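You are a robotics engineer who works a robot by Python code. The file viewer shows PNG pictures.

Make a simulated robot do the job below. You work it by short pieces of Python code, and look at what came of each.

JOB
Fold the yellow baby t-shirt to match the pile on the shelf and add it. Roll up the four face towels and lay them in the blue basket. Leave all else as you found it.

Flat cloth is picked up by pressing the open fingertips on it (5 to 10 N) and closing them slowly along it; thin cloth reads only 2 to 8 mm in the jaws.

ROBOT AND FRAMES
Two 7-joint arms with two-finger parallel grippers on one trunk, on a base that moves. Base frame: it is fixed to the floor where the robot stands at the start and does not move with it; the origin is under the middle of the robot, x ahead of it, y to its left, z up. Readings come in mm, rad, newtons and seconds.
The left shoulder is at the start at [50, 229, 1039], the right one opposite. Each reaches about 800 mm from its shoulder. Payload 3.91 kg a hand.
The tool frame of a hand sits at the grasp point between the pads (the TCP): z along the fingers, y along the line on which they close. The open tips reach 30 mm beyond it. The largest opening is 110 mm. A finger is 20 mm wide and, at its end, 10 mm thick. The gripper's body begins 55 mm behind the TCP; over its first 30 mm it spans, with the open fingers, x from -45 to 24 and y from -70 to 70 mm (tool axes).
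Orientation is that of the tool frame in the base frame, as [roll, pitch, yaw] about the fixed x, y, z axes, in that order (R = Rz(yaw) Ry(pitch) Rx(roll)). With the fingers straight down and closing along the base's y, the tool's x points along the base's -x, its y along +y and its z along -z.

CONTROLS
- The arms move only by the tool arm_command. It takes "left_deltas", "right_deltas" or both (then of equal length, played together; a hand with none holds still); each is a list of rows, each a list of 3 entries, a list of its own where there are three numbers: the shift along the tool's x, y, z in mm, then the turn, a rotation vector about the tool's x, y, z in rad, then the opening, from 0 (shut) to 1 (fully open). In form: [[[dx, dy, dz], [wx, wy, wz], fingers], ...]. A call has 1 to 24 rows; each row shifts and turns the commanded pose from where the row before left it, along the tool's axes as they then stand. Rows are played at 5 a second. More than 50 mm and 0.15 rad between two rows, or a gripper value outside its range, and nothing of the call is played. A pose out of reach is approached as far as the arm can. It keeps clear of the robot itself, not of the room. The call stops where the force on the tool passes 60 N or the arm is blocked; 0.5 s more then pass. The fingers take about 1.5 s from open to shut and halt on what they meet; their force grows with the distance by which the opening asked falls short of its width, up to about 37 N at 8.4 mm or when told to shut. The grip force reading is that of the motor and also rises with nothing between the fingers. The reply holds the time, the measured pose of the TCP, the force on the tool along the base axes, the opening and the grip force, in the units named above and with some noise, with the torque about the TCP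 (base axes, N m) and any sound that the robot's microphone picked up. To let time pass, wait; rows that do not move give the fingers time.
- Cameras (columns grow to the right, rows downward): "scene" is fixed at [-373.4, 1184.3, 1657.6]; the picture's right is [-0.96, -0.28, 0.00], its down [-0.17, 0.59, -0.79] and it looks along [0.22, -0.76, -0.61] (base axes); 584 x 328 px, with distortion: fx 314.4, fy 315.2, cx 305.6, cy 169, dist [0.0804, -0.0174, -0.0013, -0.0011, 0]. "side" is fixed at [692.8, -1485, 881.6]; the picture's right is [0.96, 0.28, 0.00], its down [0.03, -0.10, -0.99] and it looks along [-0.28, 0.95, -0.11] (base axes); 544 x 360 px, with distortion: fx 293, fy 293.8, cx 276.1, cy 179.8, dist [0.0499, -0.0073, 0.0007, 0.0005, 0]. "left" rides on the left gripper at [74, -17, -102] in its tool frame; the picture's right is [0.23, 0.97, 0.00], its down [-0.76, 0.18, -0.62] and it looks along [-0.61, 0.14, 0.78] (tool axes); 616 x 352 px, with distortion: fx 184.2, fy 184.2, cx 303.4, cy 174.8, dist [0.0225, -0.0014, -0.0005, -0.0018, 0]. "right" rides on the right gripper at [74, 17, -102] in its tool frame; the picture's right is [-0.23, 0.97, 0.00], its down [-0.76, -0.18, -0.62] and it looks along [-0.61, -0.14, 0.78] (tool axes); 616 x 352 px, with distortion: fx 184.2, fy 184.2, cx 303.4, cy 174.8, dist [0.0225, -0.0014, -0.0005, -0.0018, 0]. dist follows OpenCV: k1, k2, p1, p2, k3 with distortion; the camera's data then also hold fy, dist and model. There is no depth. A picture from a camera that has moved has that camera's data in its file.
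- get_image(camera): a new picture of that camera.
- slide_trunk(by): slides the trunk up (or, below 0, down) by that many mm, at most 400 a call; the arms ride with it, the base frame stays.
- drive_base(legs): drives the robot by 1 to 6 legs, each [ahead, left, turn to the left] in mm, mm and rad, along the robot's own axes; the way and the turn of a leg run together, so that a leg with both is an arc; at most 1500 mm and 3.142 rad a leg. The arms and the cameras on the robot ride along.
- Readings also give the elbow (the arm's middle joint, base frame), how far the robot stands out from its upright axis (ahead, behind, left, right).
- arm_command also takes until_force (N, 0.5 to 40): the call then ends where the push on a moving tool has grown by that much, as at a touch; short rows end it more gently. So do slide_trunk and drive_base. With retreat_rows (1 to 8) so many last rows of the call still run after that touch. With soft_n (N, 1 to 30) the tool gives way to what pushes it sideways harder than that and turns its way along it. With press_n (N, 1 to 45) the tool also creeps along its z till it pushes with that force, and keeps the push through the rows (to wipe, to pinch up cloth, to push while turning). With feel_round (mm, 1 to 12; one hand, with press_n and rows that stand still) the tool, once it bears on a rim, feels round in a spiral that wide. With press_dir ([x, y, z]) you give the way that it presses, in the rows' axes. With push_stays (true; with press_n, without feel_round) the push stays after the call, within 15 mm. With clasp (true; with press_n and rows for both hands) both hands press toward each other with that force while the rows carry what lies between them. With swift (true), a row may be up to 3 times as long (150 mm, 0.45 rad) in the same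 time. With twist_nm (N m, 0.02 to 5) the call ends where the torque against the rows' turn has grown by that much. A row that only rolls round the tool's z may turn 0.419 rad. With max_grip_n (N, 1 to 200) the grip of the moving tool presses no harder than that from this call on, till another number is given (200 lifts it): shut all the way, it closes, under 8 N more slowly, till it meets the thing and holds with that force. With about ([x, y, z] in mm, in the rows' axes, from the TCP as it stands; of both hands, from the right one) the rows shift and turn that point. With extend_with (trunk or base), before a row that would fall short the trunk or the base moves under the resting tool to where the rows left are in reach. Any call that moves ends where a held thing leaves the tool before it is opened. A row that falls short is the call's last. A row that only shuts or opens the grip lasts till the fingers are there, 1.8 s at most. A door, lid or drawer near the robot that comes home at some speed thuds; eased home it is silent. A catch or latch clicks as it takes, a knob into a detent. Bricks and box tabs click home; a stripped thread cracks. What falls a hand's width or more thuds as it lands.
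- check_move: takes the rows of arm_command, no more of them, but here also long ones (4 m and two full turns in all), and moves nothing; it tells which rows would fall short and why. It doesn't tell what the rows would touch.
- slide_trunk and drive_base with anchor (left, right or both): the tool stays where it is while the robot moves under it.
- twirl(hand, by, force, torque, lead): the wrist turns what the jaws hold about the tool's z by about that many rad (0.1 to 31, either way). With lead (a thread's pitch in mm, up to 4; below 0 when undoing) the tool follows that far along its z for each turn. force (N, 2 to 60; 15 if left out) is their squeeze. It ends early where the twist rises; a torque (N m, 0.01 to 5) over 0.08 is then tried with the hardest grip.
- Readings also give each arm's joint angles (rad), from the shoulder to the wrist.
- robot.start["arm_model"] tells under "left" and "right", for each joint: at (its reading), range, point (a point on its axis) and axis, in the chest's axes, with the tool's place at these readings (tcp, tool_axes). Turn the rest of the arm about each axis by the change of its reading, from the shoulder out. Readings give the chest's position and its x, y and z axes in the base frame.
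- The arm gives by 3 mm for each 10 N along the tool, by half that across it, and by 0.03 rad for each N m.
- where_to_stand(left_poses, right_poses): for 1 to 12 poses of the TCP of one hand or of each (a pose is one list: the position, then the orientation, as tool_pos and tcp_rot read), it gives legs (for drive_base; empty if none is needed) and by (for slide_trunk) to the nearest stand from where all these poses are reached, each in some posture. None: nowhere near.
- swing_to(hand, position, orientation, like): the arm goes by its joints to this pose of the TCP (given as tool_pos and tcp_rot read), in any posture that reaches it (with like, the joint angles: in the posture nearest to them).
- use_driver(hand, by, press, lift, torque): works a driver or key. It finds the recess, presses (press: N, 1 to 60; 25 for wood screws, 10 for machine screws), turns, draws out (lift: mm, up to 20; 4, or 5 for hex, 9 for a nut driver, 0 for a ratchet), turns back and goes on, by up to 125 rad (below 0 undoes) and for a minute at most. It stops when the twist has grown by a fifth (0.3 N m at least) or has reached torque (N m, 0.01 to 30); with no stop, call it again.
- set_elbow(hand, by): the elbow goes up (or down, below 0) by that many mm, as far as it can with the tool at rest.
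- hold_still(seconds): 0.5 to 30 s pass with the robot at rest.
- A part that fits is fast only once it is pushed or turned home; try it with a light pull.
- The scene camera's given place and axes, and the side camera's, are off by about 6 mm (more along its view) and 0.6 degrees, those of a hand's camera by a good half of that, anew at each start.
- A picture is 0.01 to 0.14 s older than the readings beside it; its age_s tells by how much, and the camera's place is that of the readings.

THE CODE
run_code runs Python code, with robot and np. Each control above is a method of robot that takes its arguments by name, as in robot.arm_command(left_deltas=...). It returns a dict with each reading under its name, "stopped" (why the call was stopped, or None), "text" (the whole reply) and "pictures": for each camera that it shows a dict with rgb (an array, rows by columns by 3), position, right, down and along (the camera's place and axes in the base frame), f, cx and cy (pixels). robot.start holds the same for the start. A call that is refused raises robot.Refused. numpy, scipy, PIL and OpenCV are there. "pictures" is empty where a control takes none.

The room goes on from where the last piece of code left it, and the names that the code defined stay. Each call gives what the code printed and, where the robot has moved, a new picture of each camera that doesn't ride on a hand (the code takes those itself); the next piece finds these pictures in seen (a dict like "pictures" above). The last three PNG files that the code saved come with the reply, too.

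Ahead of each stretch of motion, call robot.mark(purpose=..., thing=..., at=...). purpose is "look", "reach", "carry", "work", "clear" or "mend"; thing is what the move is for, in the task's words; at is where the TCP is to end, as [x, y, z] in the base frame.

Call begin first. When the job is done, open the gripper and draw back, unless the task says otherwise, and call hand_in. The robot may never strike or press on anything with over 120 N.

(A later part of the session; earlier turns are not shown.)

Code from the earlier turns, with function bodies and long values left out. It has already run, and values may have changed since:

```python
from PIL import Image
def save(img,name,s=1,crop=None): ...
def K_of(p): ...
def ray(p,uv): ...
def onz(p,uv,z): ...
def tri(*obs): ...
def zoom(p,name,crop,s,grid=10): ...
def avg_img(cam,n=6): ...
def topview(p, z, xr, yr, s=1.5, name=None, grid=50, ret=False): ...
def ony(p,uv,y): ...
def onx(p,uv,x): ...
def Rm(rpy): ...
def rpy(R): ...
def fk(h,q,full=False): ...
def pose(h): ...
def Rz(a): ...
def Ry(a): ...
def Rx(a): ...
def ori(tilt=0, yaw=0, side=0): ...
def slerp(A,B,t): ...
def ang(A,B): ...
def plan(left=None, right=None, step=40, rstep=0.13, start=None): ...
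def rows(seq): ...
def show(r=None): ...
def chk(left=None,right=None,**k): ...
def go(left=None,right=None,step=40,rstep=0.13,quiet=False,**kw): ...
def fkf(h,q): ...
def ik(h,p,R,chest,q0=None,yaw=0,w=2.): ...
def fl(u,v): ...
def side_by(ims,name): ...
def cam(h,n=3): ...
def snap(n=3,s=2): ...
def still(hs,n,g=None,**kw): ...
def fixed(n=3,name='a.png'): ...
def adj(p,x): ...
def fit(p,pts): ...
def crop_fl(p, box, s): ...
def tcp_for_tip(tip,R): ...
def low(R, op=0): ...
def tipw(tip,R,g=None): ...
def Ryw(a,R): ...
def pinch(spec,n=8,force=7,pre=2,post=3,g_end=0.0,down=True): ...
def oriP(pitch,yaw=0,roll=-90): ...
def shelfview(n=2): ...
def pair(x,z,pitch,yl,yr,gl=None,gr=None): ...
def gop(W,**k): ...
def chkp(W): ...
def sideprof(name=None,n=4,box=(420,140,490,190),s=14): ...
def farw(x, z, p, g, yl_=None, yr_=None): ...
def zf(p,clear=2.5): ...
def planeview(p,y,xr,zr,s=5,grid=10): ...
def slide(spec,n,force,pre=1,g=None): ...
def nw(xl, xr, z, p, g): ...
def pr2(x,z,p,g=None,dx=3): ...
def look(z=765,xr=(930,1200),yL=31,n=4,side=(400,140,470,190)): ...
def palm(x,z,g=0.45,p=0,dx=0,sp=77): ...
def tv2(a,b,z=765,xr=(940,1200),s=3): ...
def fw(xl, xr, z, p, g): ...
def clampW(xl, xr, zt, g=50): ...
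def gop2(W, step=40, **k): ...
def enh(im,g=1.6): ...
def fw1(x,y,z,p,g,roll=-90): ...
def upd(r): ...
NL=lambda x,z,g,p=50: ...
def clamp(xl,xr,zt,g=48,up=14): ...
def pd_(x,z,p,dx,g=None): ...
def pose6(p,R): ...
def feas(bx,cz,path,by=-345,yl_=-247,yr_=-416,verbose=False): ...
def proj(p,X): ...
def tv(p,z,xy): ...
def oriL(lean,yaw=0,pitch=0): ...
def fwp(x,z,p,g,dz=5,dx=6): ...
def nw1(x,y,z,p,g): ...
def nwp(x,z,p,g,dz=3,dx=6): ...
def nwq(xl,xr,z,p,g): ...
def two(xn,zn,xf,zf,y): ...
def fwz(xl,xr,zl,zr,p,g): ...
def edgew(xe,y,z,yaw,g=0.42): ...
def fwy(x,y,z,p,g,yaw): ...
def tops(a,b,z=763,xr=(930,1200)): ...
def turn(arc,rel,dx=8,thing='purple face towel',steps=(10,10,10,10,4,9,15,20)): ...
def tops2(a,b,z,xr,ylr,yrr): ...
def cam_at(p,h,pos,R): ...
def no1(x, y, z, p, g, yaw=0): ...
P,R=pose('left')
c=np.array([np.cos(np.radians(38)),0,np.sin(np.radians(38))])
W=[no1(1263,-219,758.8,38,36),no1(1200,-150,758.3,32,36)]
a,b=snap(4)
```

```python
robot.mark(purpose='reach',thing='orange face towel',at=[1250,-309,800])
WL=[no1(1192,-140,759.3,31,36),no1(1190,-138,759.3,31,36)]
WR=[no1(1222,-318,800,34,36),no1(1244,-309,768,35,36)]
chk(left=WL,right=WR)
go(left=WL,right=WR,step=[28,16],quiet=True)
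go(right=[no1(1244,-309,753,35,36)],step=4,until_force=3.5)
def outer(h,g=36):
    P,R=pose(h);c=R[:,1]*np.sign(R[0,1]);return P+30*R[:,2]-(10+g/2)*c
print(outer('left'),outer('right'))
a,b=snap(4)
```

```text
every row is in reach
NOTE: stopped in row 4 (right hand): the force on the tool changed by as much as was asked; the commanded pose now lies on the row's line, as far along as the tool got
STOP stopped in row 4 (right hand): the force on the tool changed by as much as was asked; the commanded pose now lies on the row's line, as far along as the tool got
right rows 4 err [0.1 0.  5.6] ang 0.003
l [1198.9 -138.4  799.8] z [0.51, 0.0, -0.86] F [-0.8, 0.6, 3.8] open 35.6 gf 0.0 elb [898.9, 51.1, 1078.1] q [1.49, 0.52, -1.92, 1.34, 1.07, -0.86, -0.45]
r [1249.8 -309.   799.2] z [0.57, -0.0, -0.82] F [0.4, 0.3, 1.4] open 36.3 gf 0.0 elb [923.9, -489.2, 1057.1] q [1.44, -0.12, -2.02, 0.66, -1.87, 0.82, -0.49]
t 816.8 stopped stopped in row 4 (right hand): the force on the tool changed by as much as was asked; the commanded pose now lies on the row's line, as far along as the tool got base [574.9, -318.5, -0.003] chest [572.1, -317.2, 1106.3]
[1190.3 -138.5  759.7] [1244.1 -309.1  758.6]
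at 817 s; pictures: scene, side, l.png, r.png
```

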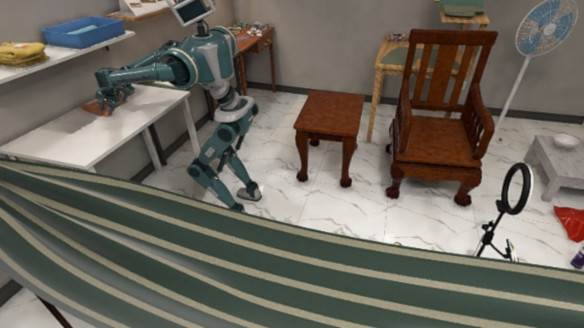

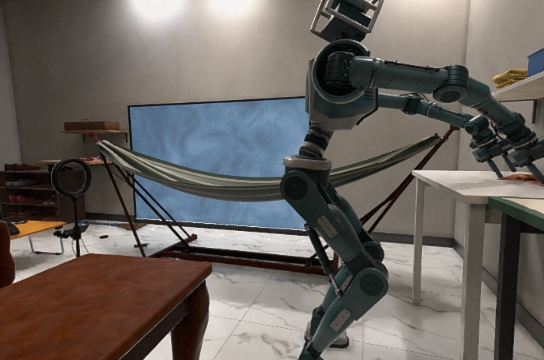

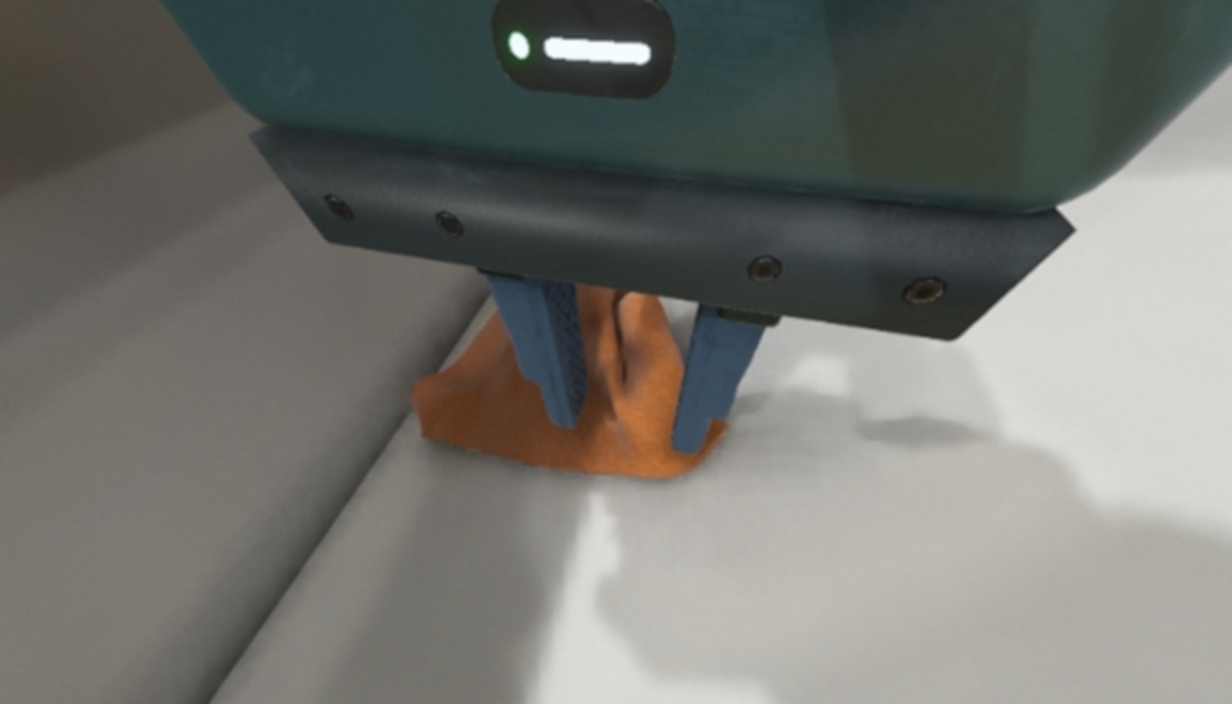

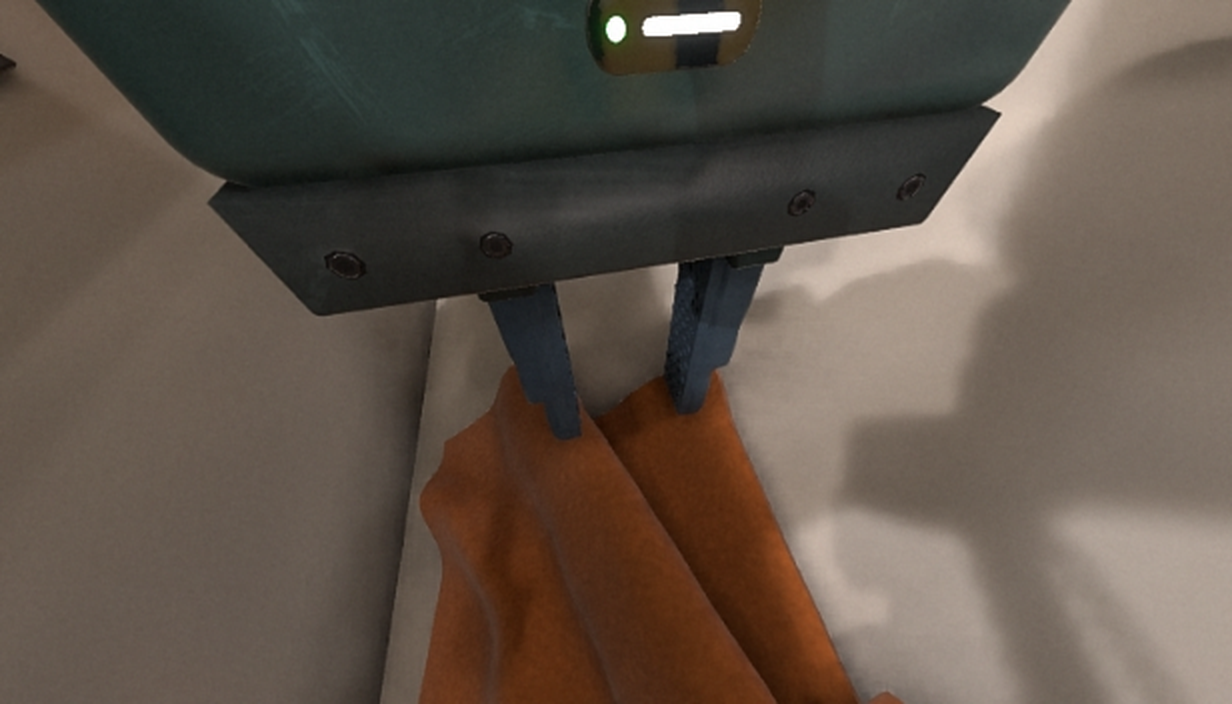

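```python
robot.mark(purpose='work',thing='orange face towel',at=[1125,-362,797])
WL=[no1(1188,-138,759.5,31,36),no1(1150,-143,759.5,27,36),no1(1100,-155,759.6,20,36)]
WR=[no1(1242,-310,757.2,35,36),no1(1175,-335,757.2,28,36),no1(1106,-358,757.3,20,36)]
chk(left=WL,right=WR)
go(left=WL,right=WR,step=[3,11,11])
print(outer('left'),outer('right'))
a,b=snap(4);S,D=fixed()
```

```text
every row is in reach
left rows 15 err [ 0.   0.6 -0.3] ang 0.006
right rows 15 err [0.2 0.  0.6] ang 0.011
l [1116.1 -154.4  797.1] z [0.35, 0.0, -0.94] F [1.2, 0.8, 3.3] open 35.6 gf 0.1 elb [888.1, 72.1, 1087.0] q [1.52, 0.6, -1.92, 1.6, 1.16, -1.03, -0.4]
r [1122.3 -358.   795.7] z [0.34, 0.01, -0.94] F [1.0, 0.3, 3.2] open 36.1 gf 0.0 elb [929.1, -599.1, 1103.9] q [1.59, 0.23, -2.04, 1.4, -1.85, 0.99, -0.24]
t 820.1 stopped None base [574.9, -318.6, -0.003] chest [572.2, -317.4, 1107.4]
[1100.2 -154.2  759.3] [1106.3 -357.7  757.9]
at 820 s; pictures: scene, side, l.png, r.png, a.png
```

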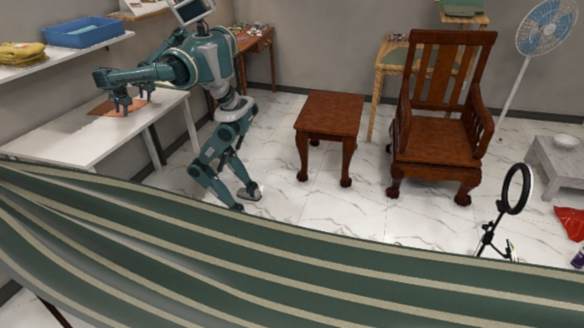

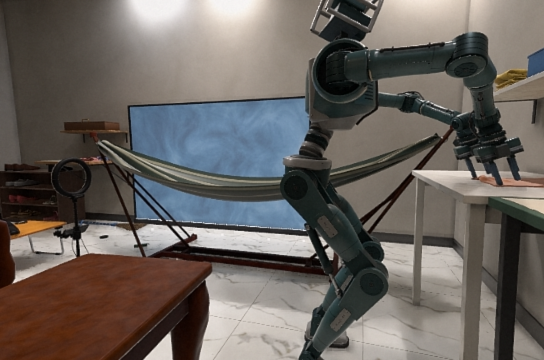

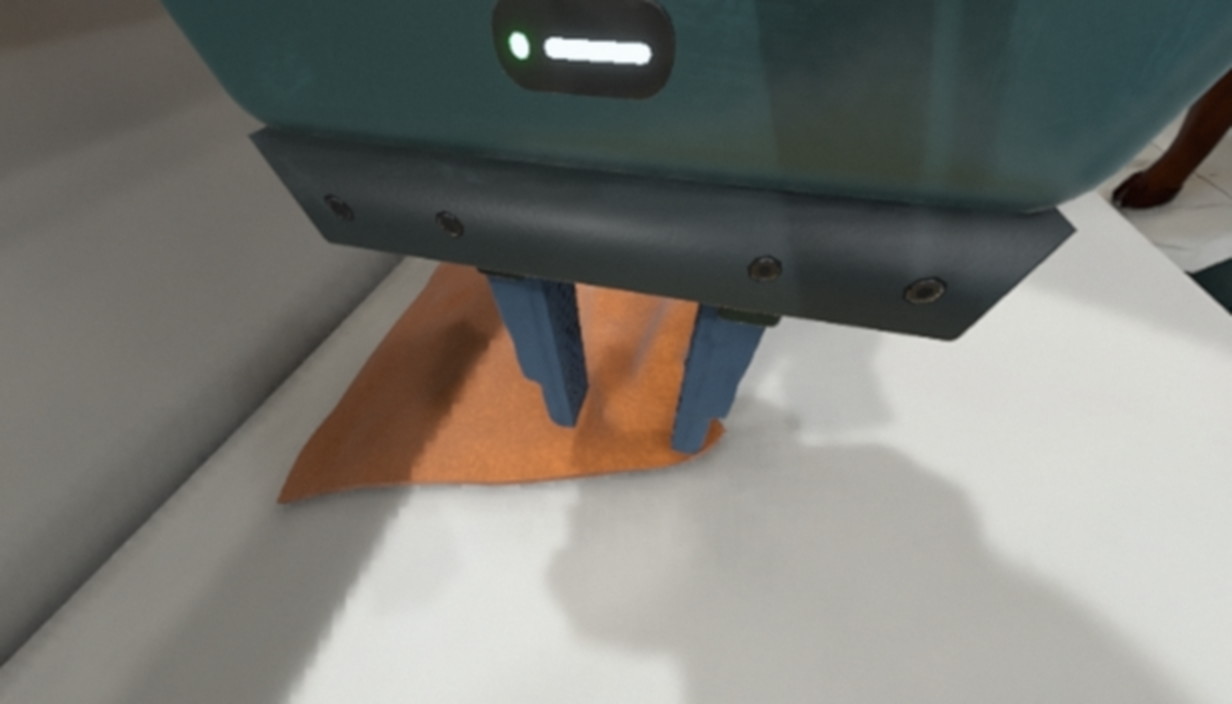

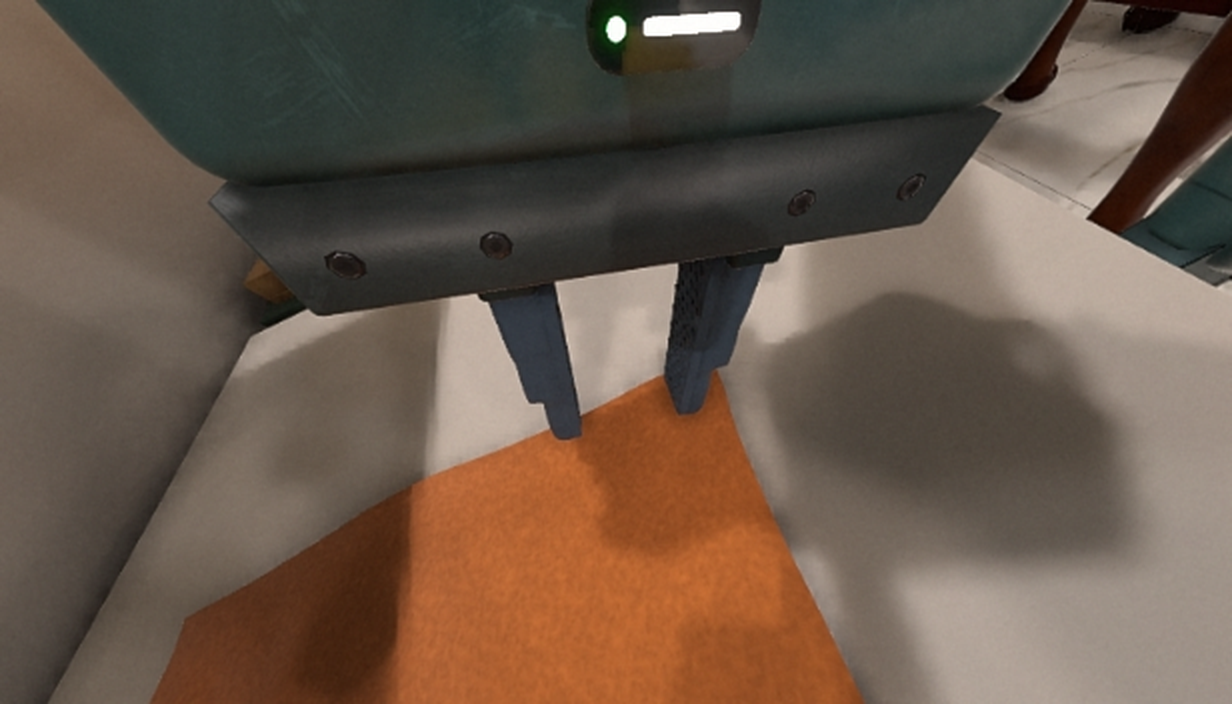

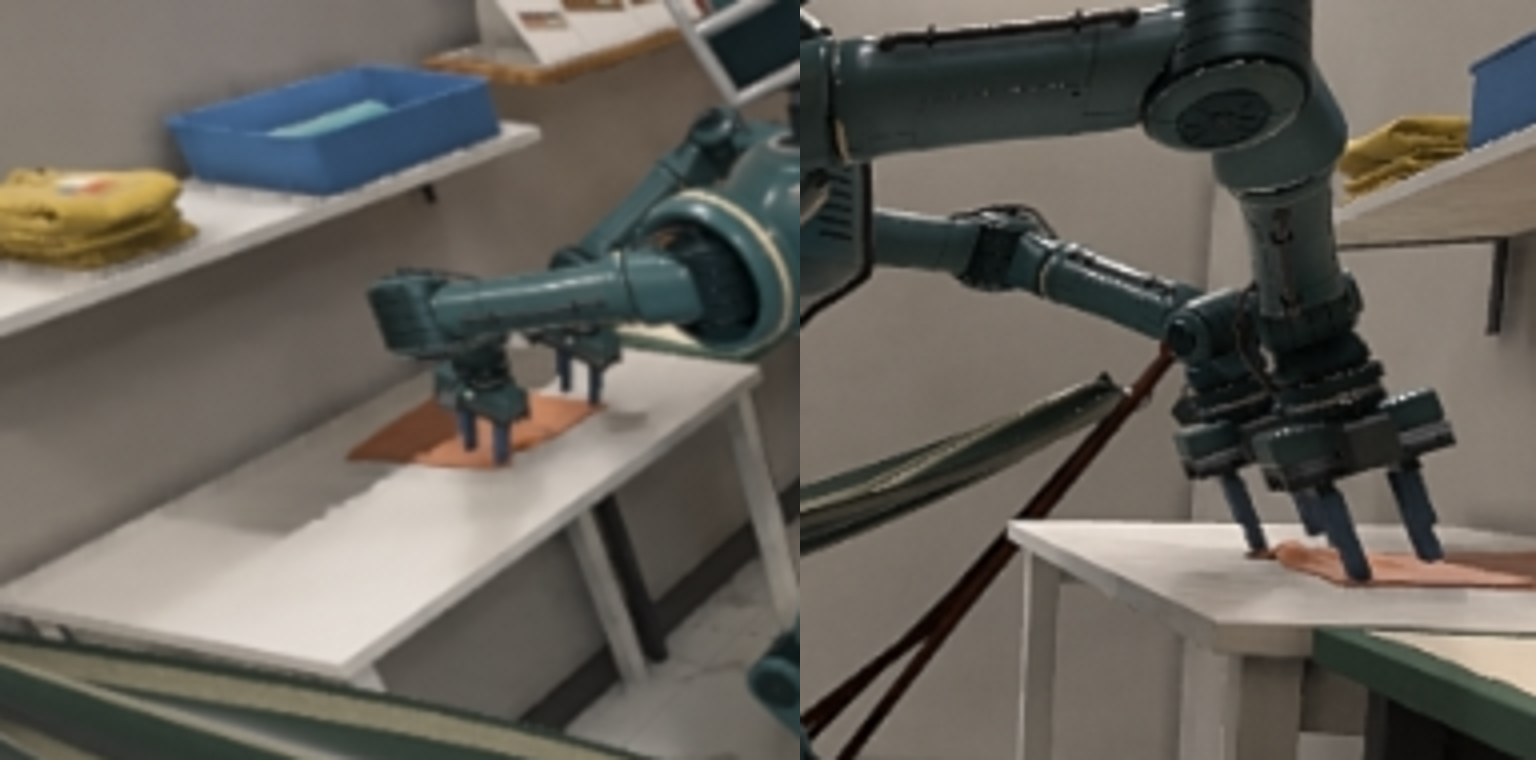

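```python
side_by([enh(topview(a,758,(1060,1400),(-420,-70),s=2.1,grid=20),1.3),enh(topview(b,758,(1060,1400),(-420,-170),s=2.1,grid=20),1.4)],'t.png')
print('far L',onz(a,fl(279,501),758),onz(a,fl(345,395),758),onz(a,fl(440,266),758),'far R',onz(b,fl(187,617),758),onz(b,fl(152,702),758))
enh(Image.fromarray(S['rgb']).crop((75,85,165,125)).resize((1260,560),Image.BICUBIC),1.3).save('s.png')
```

```text
far L [1325.8 -104.1  758. ] [1345.9 -173.7  758. ] [1363.7 -321.1  758. ] far R [1373.3 -343.2  758. ] [1372.6 -312.8  758. ]
at 820 s; pictures: t.png, s.png
```

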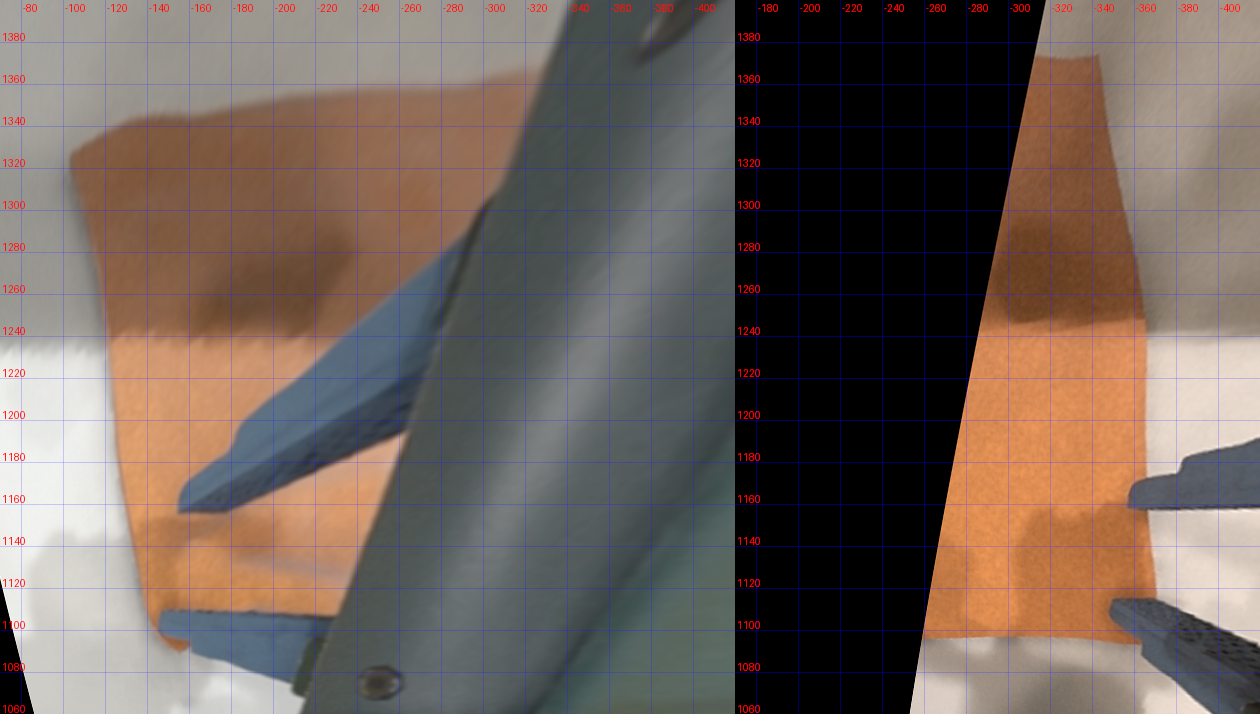

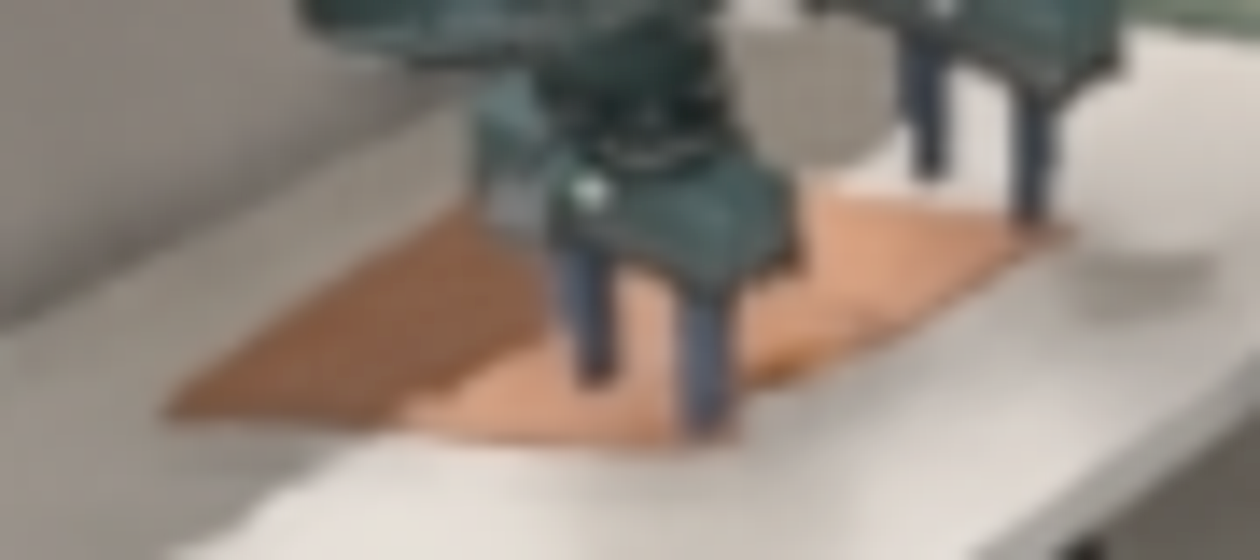

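```python
robot.mark(purpose='work',thing='orange face towel',at=[982,-430,795])
WL=[no1(1050,-205,759.3,18,36),no1(1010,-224,759.3,16,36),no1(976,-226,759.3,15,36)]
WR=[no1(1046,-409,757.8,18,36),no1(1000,-428,757.8,16,36),no1(962,-430,757.8,15,36)]
chk(left=WL,right=WR)
go(left=WL,right=WR,step=[13,13,12])
print(outer('left'),outer('right'))
a,b=snap(4)
side_by([enh(topview(a,758,(930,1290),(-470,-140),s=2.1,grid=20),1.3),enh(topview(b,758,(930,1290),(-480,-230),s=2.1,grid=20),1.4)],'t.png')
```

```text
every row is in reach
left rows 14 err [ 0.  -0.3 -0. ] ang 0.004
right rows 14 err [ 0.4  0.  -0.7] ang 0.005
l [ 995.3 -226.3  795.5] z [0.26, -0.0, -0.97] F [0.3, 1.1, 2.8] open 35.6 gf 0.0 elb [898.9, 50.9, 1084.0] q [1.51, 0.52, -1.94, 1.95, 1.09, -1.21, -0.0]
r [ 981.7 -430.   793.3] z [0.26, -0.0, -0.97] F [1.2, 0.3, 2.6] open 36.1 gf 0.0 elb [898.1, -689.1, 1126.0] q [1.68, 0.53, -2.15, 2.03, -2.03, 1.07, 0.09]
t 823.4 stopped None base [574.9, -318.5, -0.003] chest [572.4, -317.3, 1106.9]
[ 975.9 -226.4  759.3] [ 962.4 -430.   757.1]
at 823 s; pictures: scene, side, l.png, r.png, t.png
```

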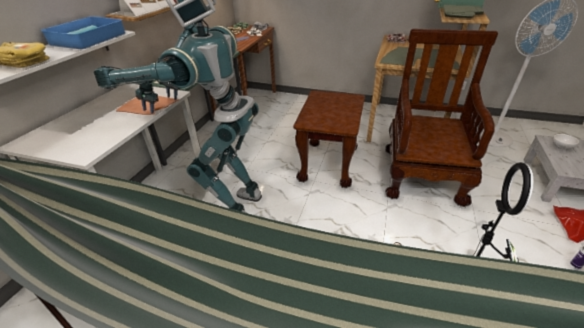

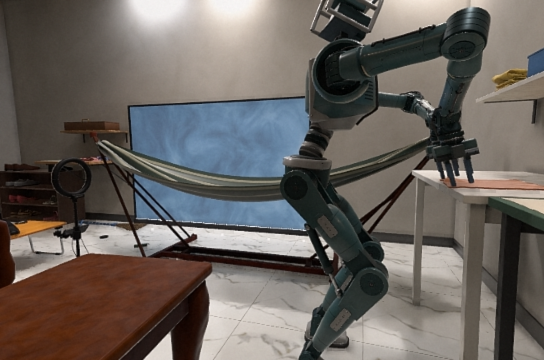

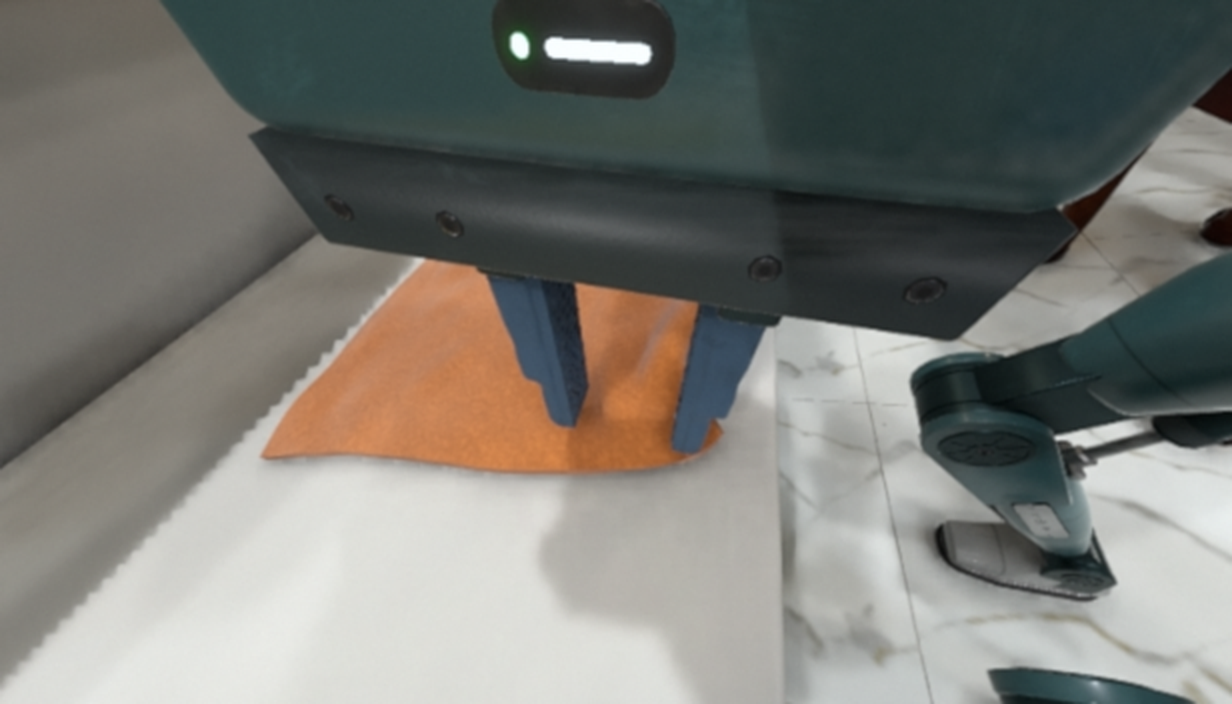

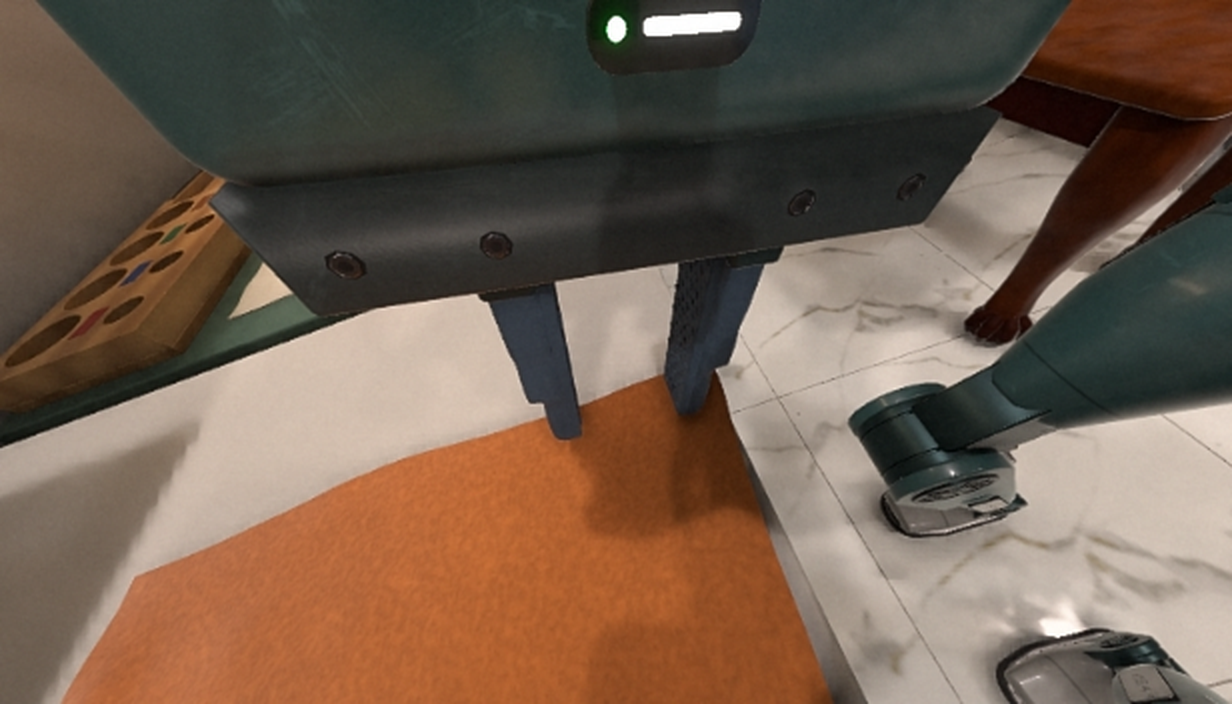

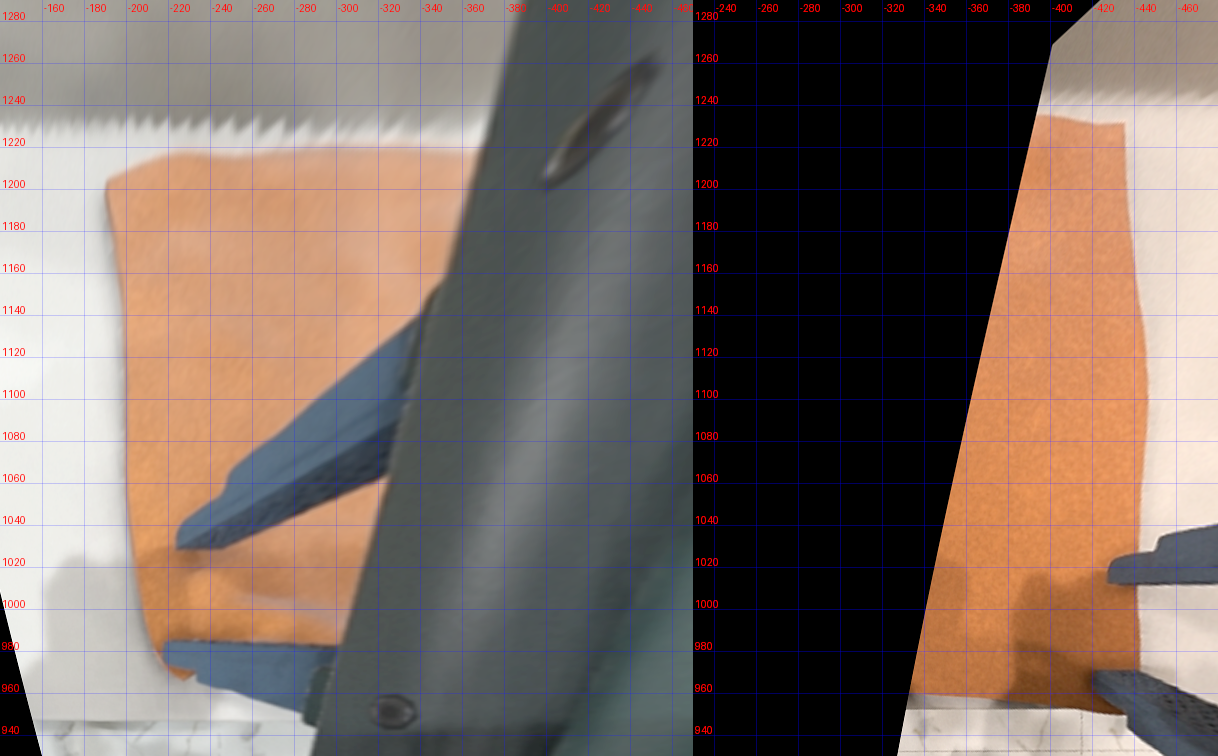

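```python
robot.mark(purpose='reach',thing='orange face towel',at=[1186,-221,790])
yl,yr=-222,-405
W=[(no1(978,-226,785,14,40),no1(966,-429,785,14,40)),(edgew(1150,yl,800,0),edgew(1160,yr,800,0)),(edgew(1208,yl,782,3),edgew(1218,yr,782,0))]
chkp(W+[(edgew(1217,yl,757,3),edgew(1230,yr,757,0))])
gop(W,step=[14,35,20])
a,b=snap(4)
side_by([enh(topview(a,758,(1100,1260),(-320,-160),s=4,grid=10),1.2),enh(topview(b,758,(1100,1260),(-470,-310),s=4,grid=10),1.4)],'t.png')
```

```text
every row is in reach
left rows 12 err [-0.1 -0.1 -0.5] ang 0.006
right rows 12 err [-0.5  0.9 -1.3] ang 0.006
l [1180.3 -223.5  811.5] z [-0.01, -0.0, -1.0] F [-0.1, 0.6, 1.0] open 46.6 gf 0.1 elb [929.9, -70.1, 1064.0] q [1.44, 0.12, -1.74, 0.73, 1.63, -1.36, -0.91]
r [1189.9 -404.1  810.7] z [-0.0, -0.0, -1.0] F [-0.3, -0.1, 0.0] open 45.1 gf 0.1 elb [930.9, -538.0, 1072.2] q [1.48, 0.04, -1.89, 0.6, -1.35, 1.32, -1.03]
t 826.3 stopped None base [574.9, -318.5, -0.003] chest [572.5, -317.2, 1106.2]
at 826 s; pictures: scene, side, l.png, r.png, t.png
```

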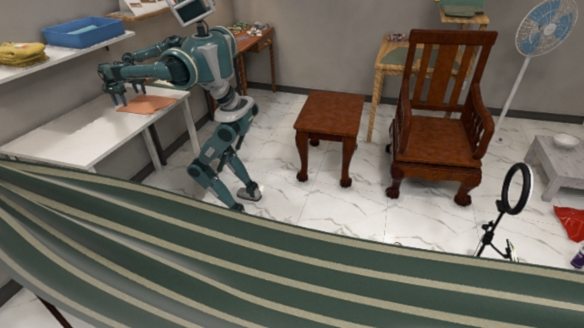

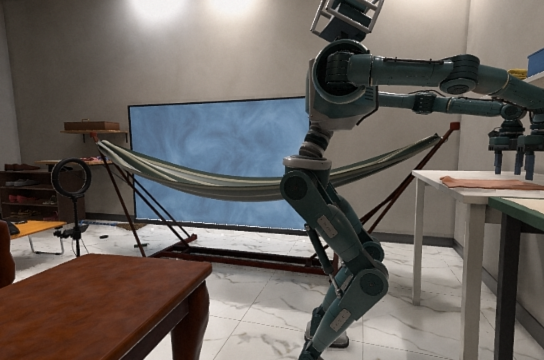

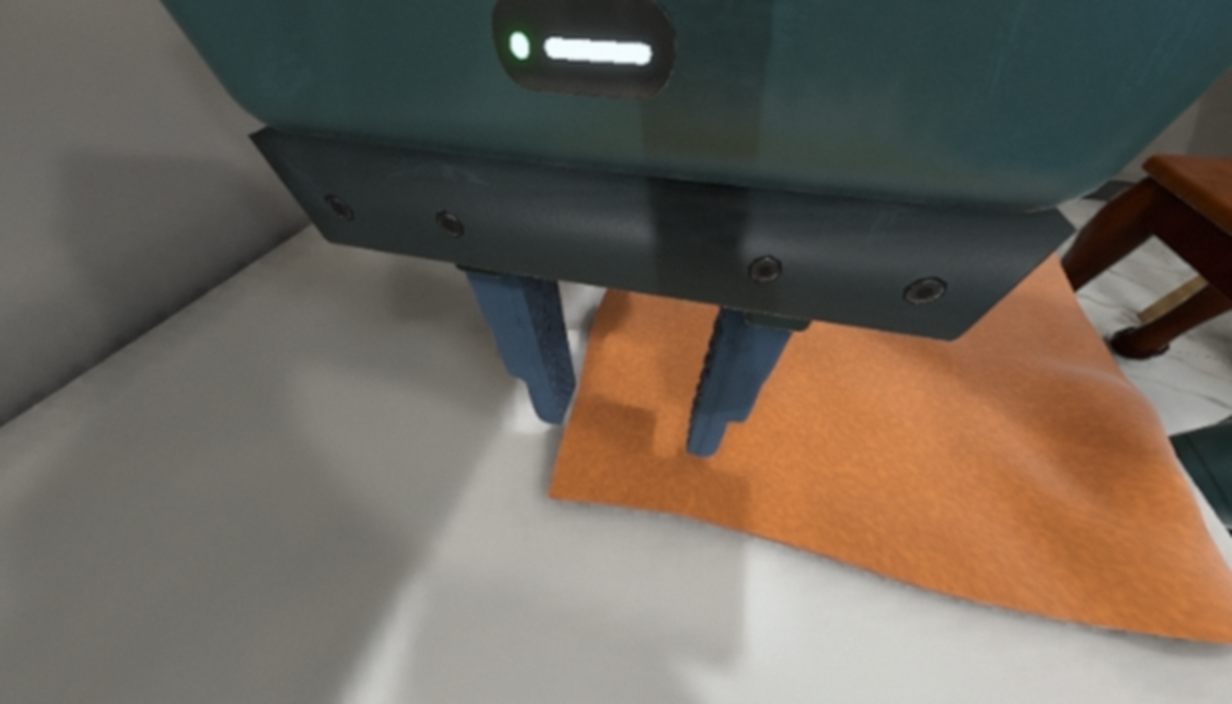

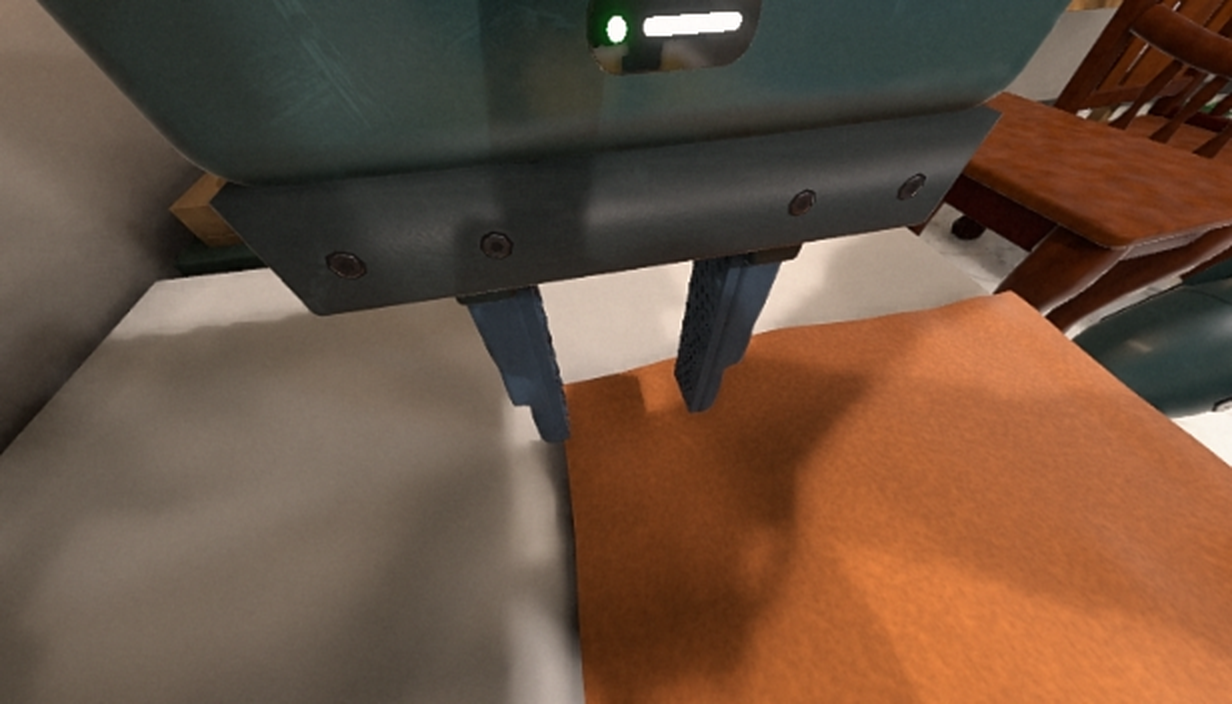

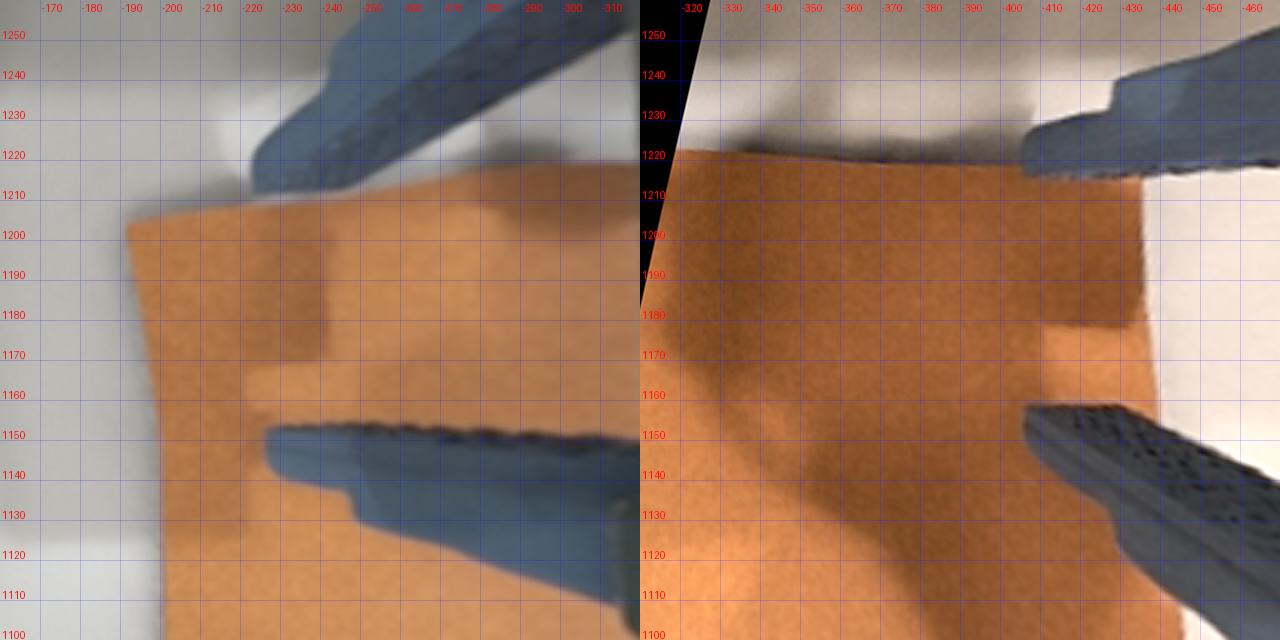

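```python
yl,yr=-222,-406
W=[(edgew(1207.5,yl,760,6),edgew(1215.5,yr,760,-1))]
gop(W,step=8,quiet=True)
robot.mark(purpose='work',thing='orange face towel',at=[1180,-225,788])
pinch({'left':0,'right':0},n=5,force=7)
a,b=snap(3)
```

```text
l [1180.5 -224.9  788.1] z [0.01, 0.0, -1.0] F [0.7, -0.4, 6.3] open 4.2 gf 30.6 elb [928.2, -78.9, 1054.1] q [1.41, 0.09, -1.78, 0.68, 1.64, -1.3, -0.86]
r [1189.  -405.3  787.5] z [0.0, -0.0, -1.0] F [0.2, 1.1, 7.5] open 4.2 gf 37.0 elb [929.0, -532.0, 1058.1] q [1.44, 0.02, -1.9, 0.55, -1.36, 1.28, -1.03]
t 830.5 stopped None base [574.9, -318.5, -0.003] chest [571.3, -317.2, 1106.5]
at 831 s; pictures: scene, side, l.png, r.png
```

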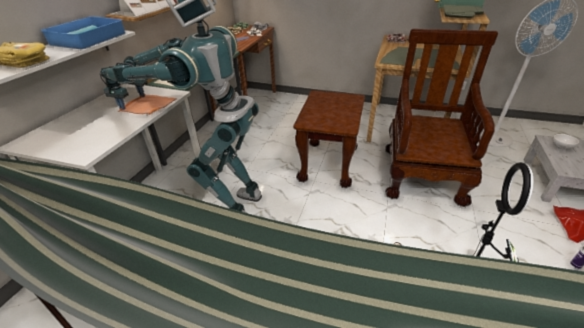

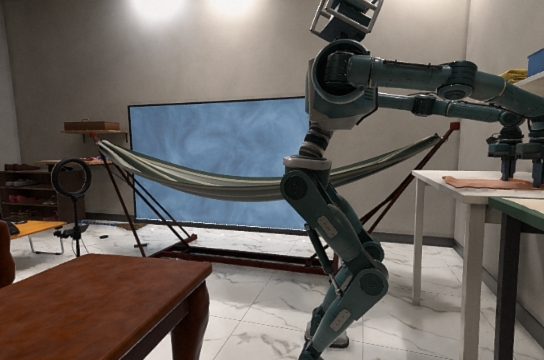

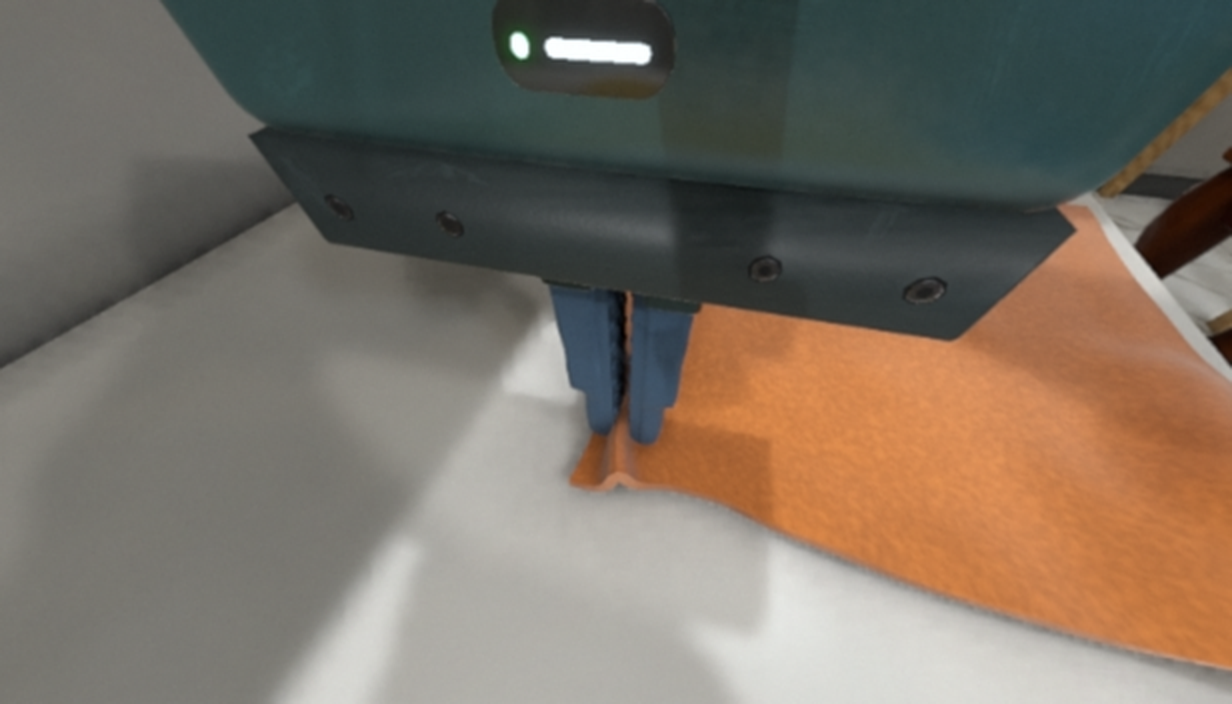

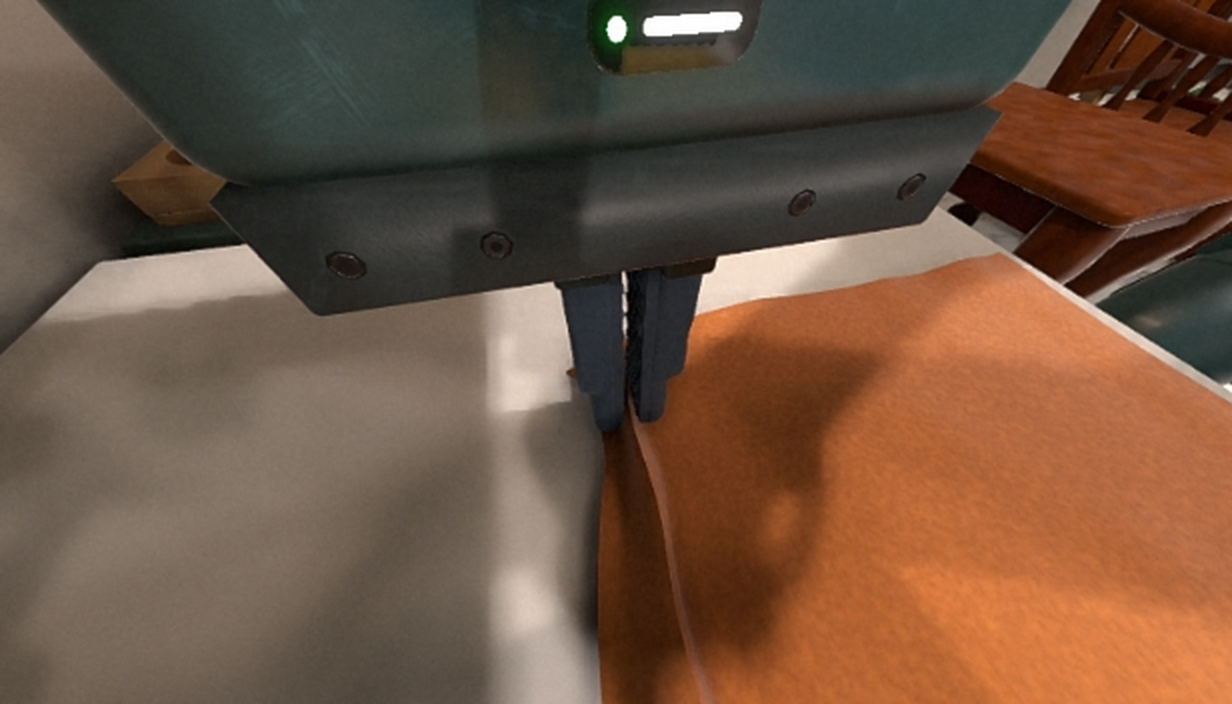

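```python
robot.mark(purpose='work',thing='orange face towel',at=[1161,-248,1036])
yl,yr=-226,-407;W=[pr2(1172,800,8,0,dx=7)]
yl,yr=-233,-414;W+=[pr2(1155,880,26,0,dx=6)]
yl,yr=-242,-423;W+=[pr2(1160,962,46,0,dx=6)]
yl,yr=-248,-429.5;W+=[pr2(1185,1022,54,0,dx=6)]
chkp(W)
gop(W,step=[15,22,22,18])
a,b=snap(3);S,D=fixed()
```

```text
every row is in reach
left rows 15 err [ 1.1  1.1 -2.9] ang 0.008
right rows 15 err [-0.  -0.3 -4. ] ang 0.004
l [1161.8 -246.9 1036.7] z [0.81, -0.01, -0.59] F [0.2, 0.5, 1.6] open 4.0 gf 30.3 elb [897.1, 30.1, 1191.0] q [1.88, 0.45, -1.82, 1.76, 0.88, -1.22, -0.06]
r [1166.7 -429.8 1035.6] z [0.81, -0.0, -0.59] F [-0.2, 0.5, -0.4] open 4.0 gf 37.1 elb [875.1, -685.9, 1222.0] q [2.03, 0.53, -2.02, 1.81, -2.22, 1.07, -0.02]
t 834.1 stopped None base [575.0, -318.5, -0.003] chest [572.7, -317.1, 1107.1]
at 837 s; pictures: scene, side, l.png, r.png, a.png
```

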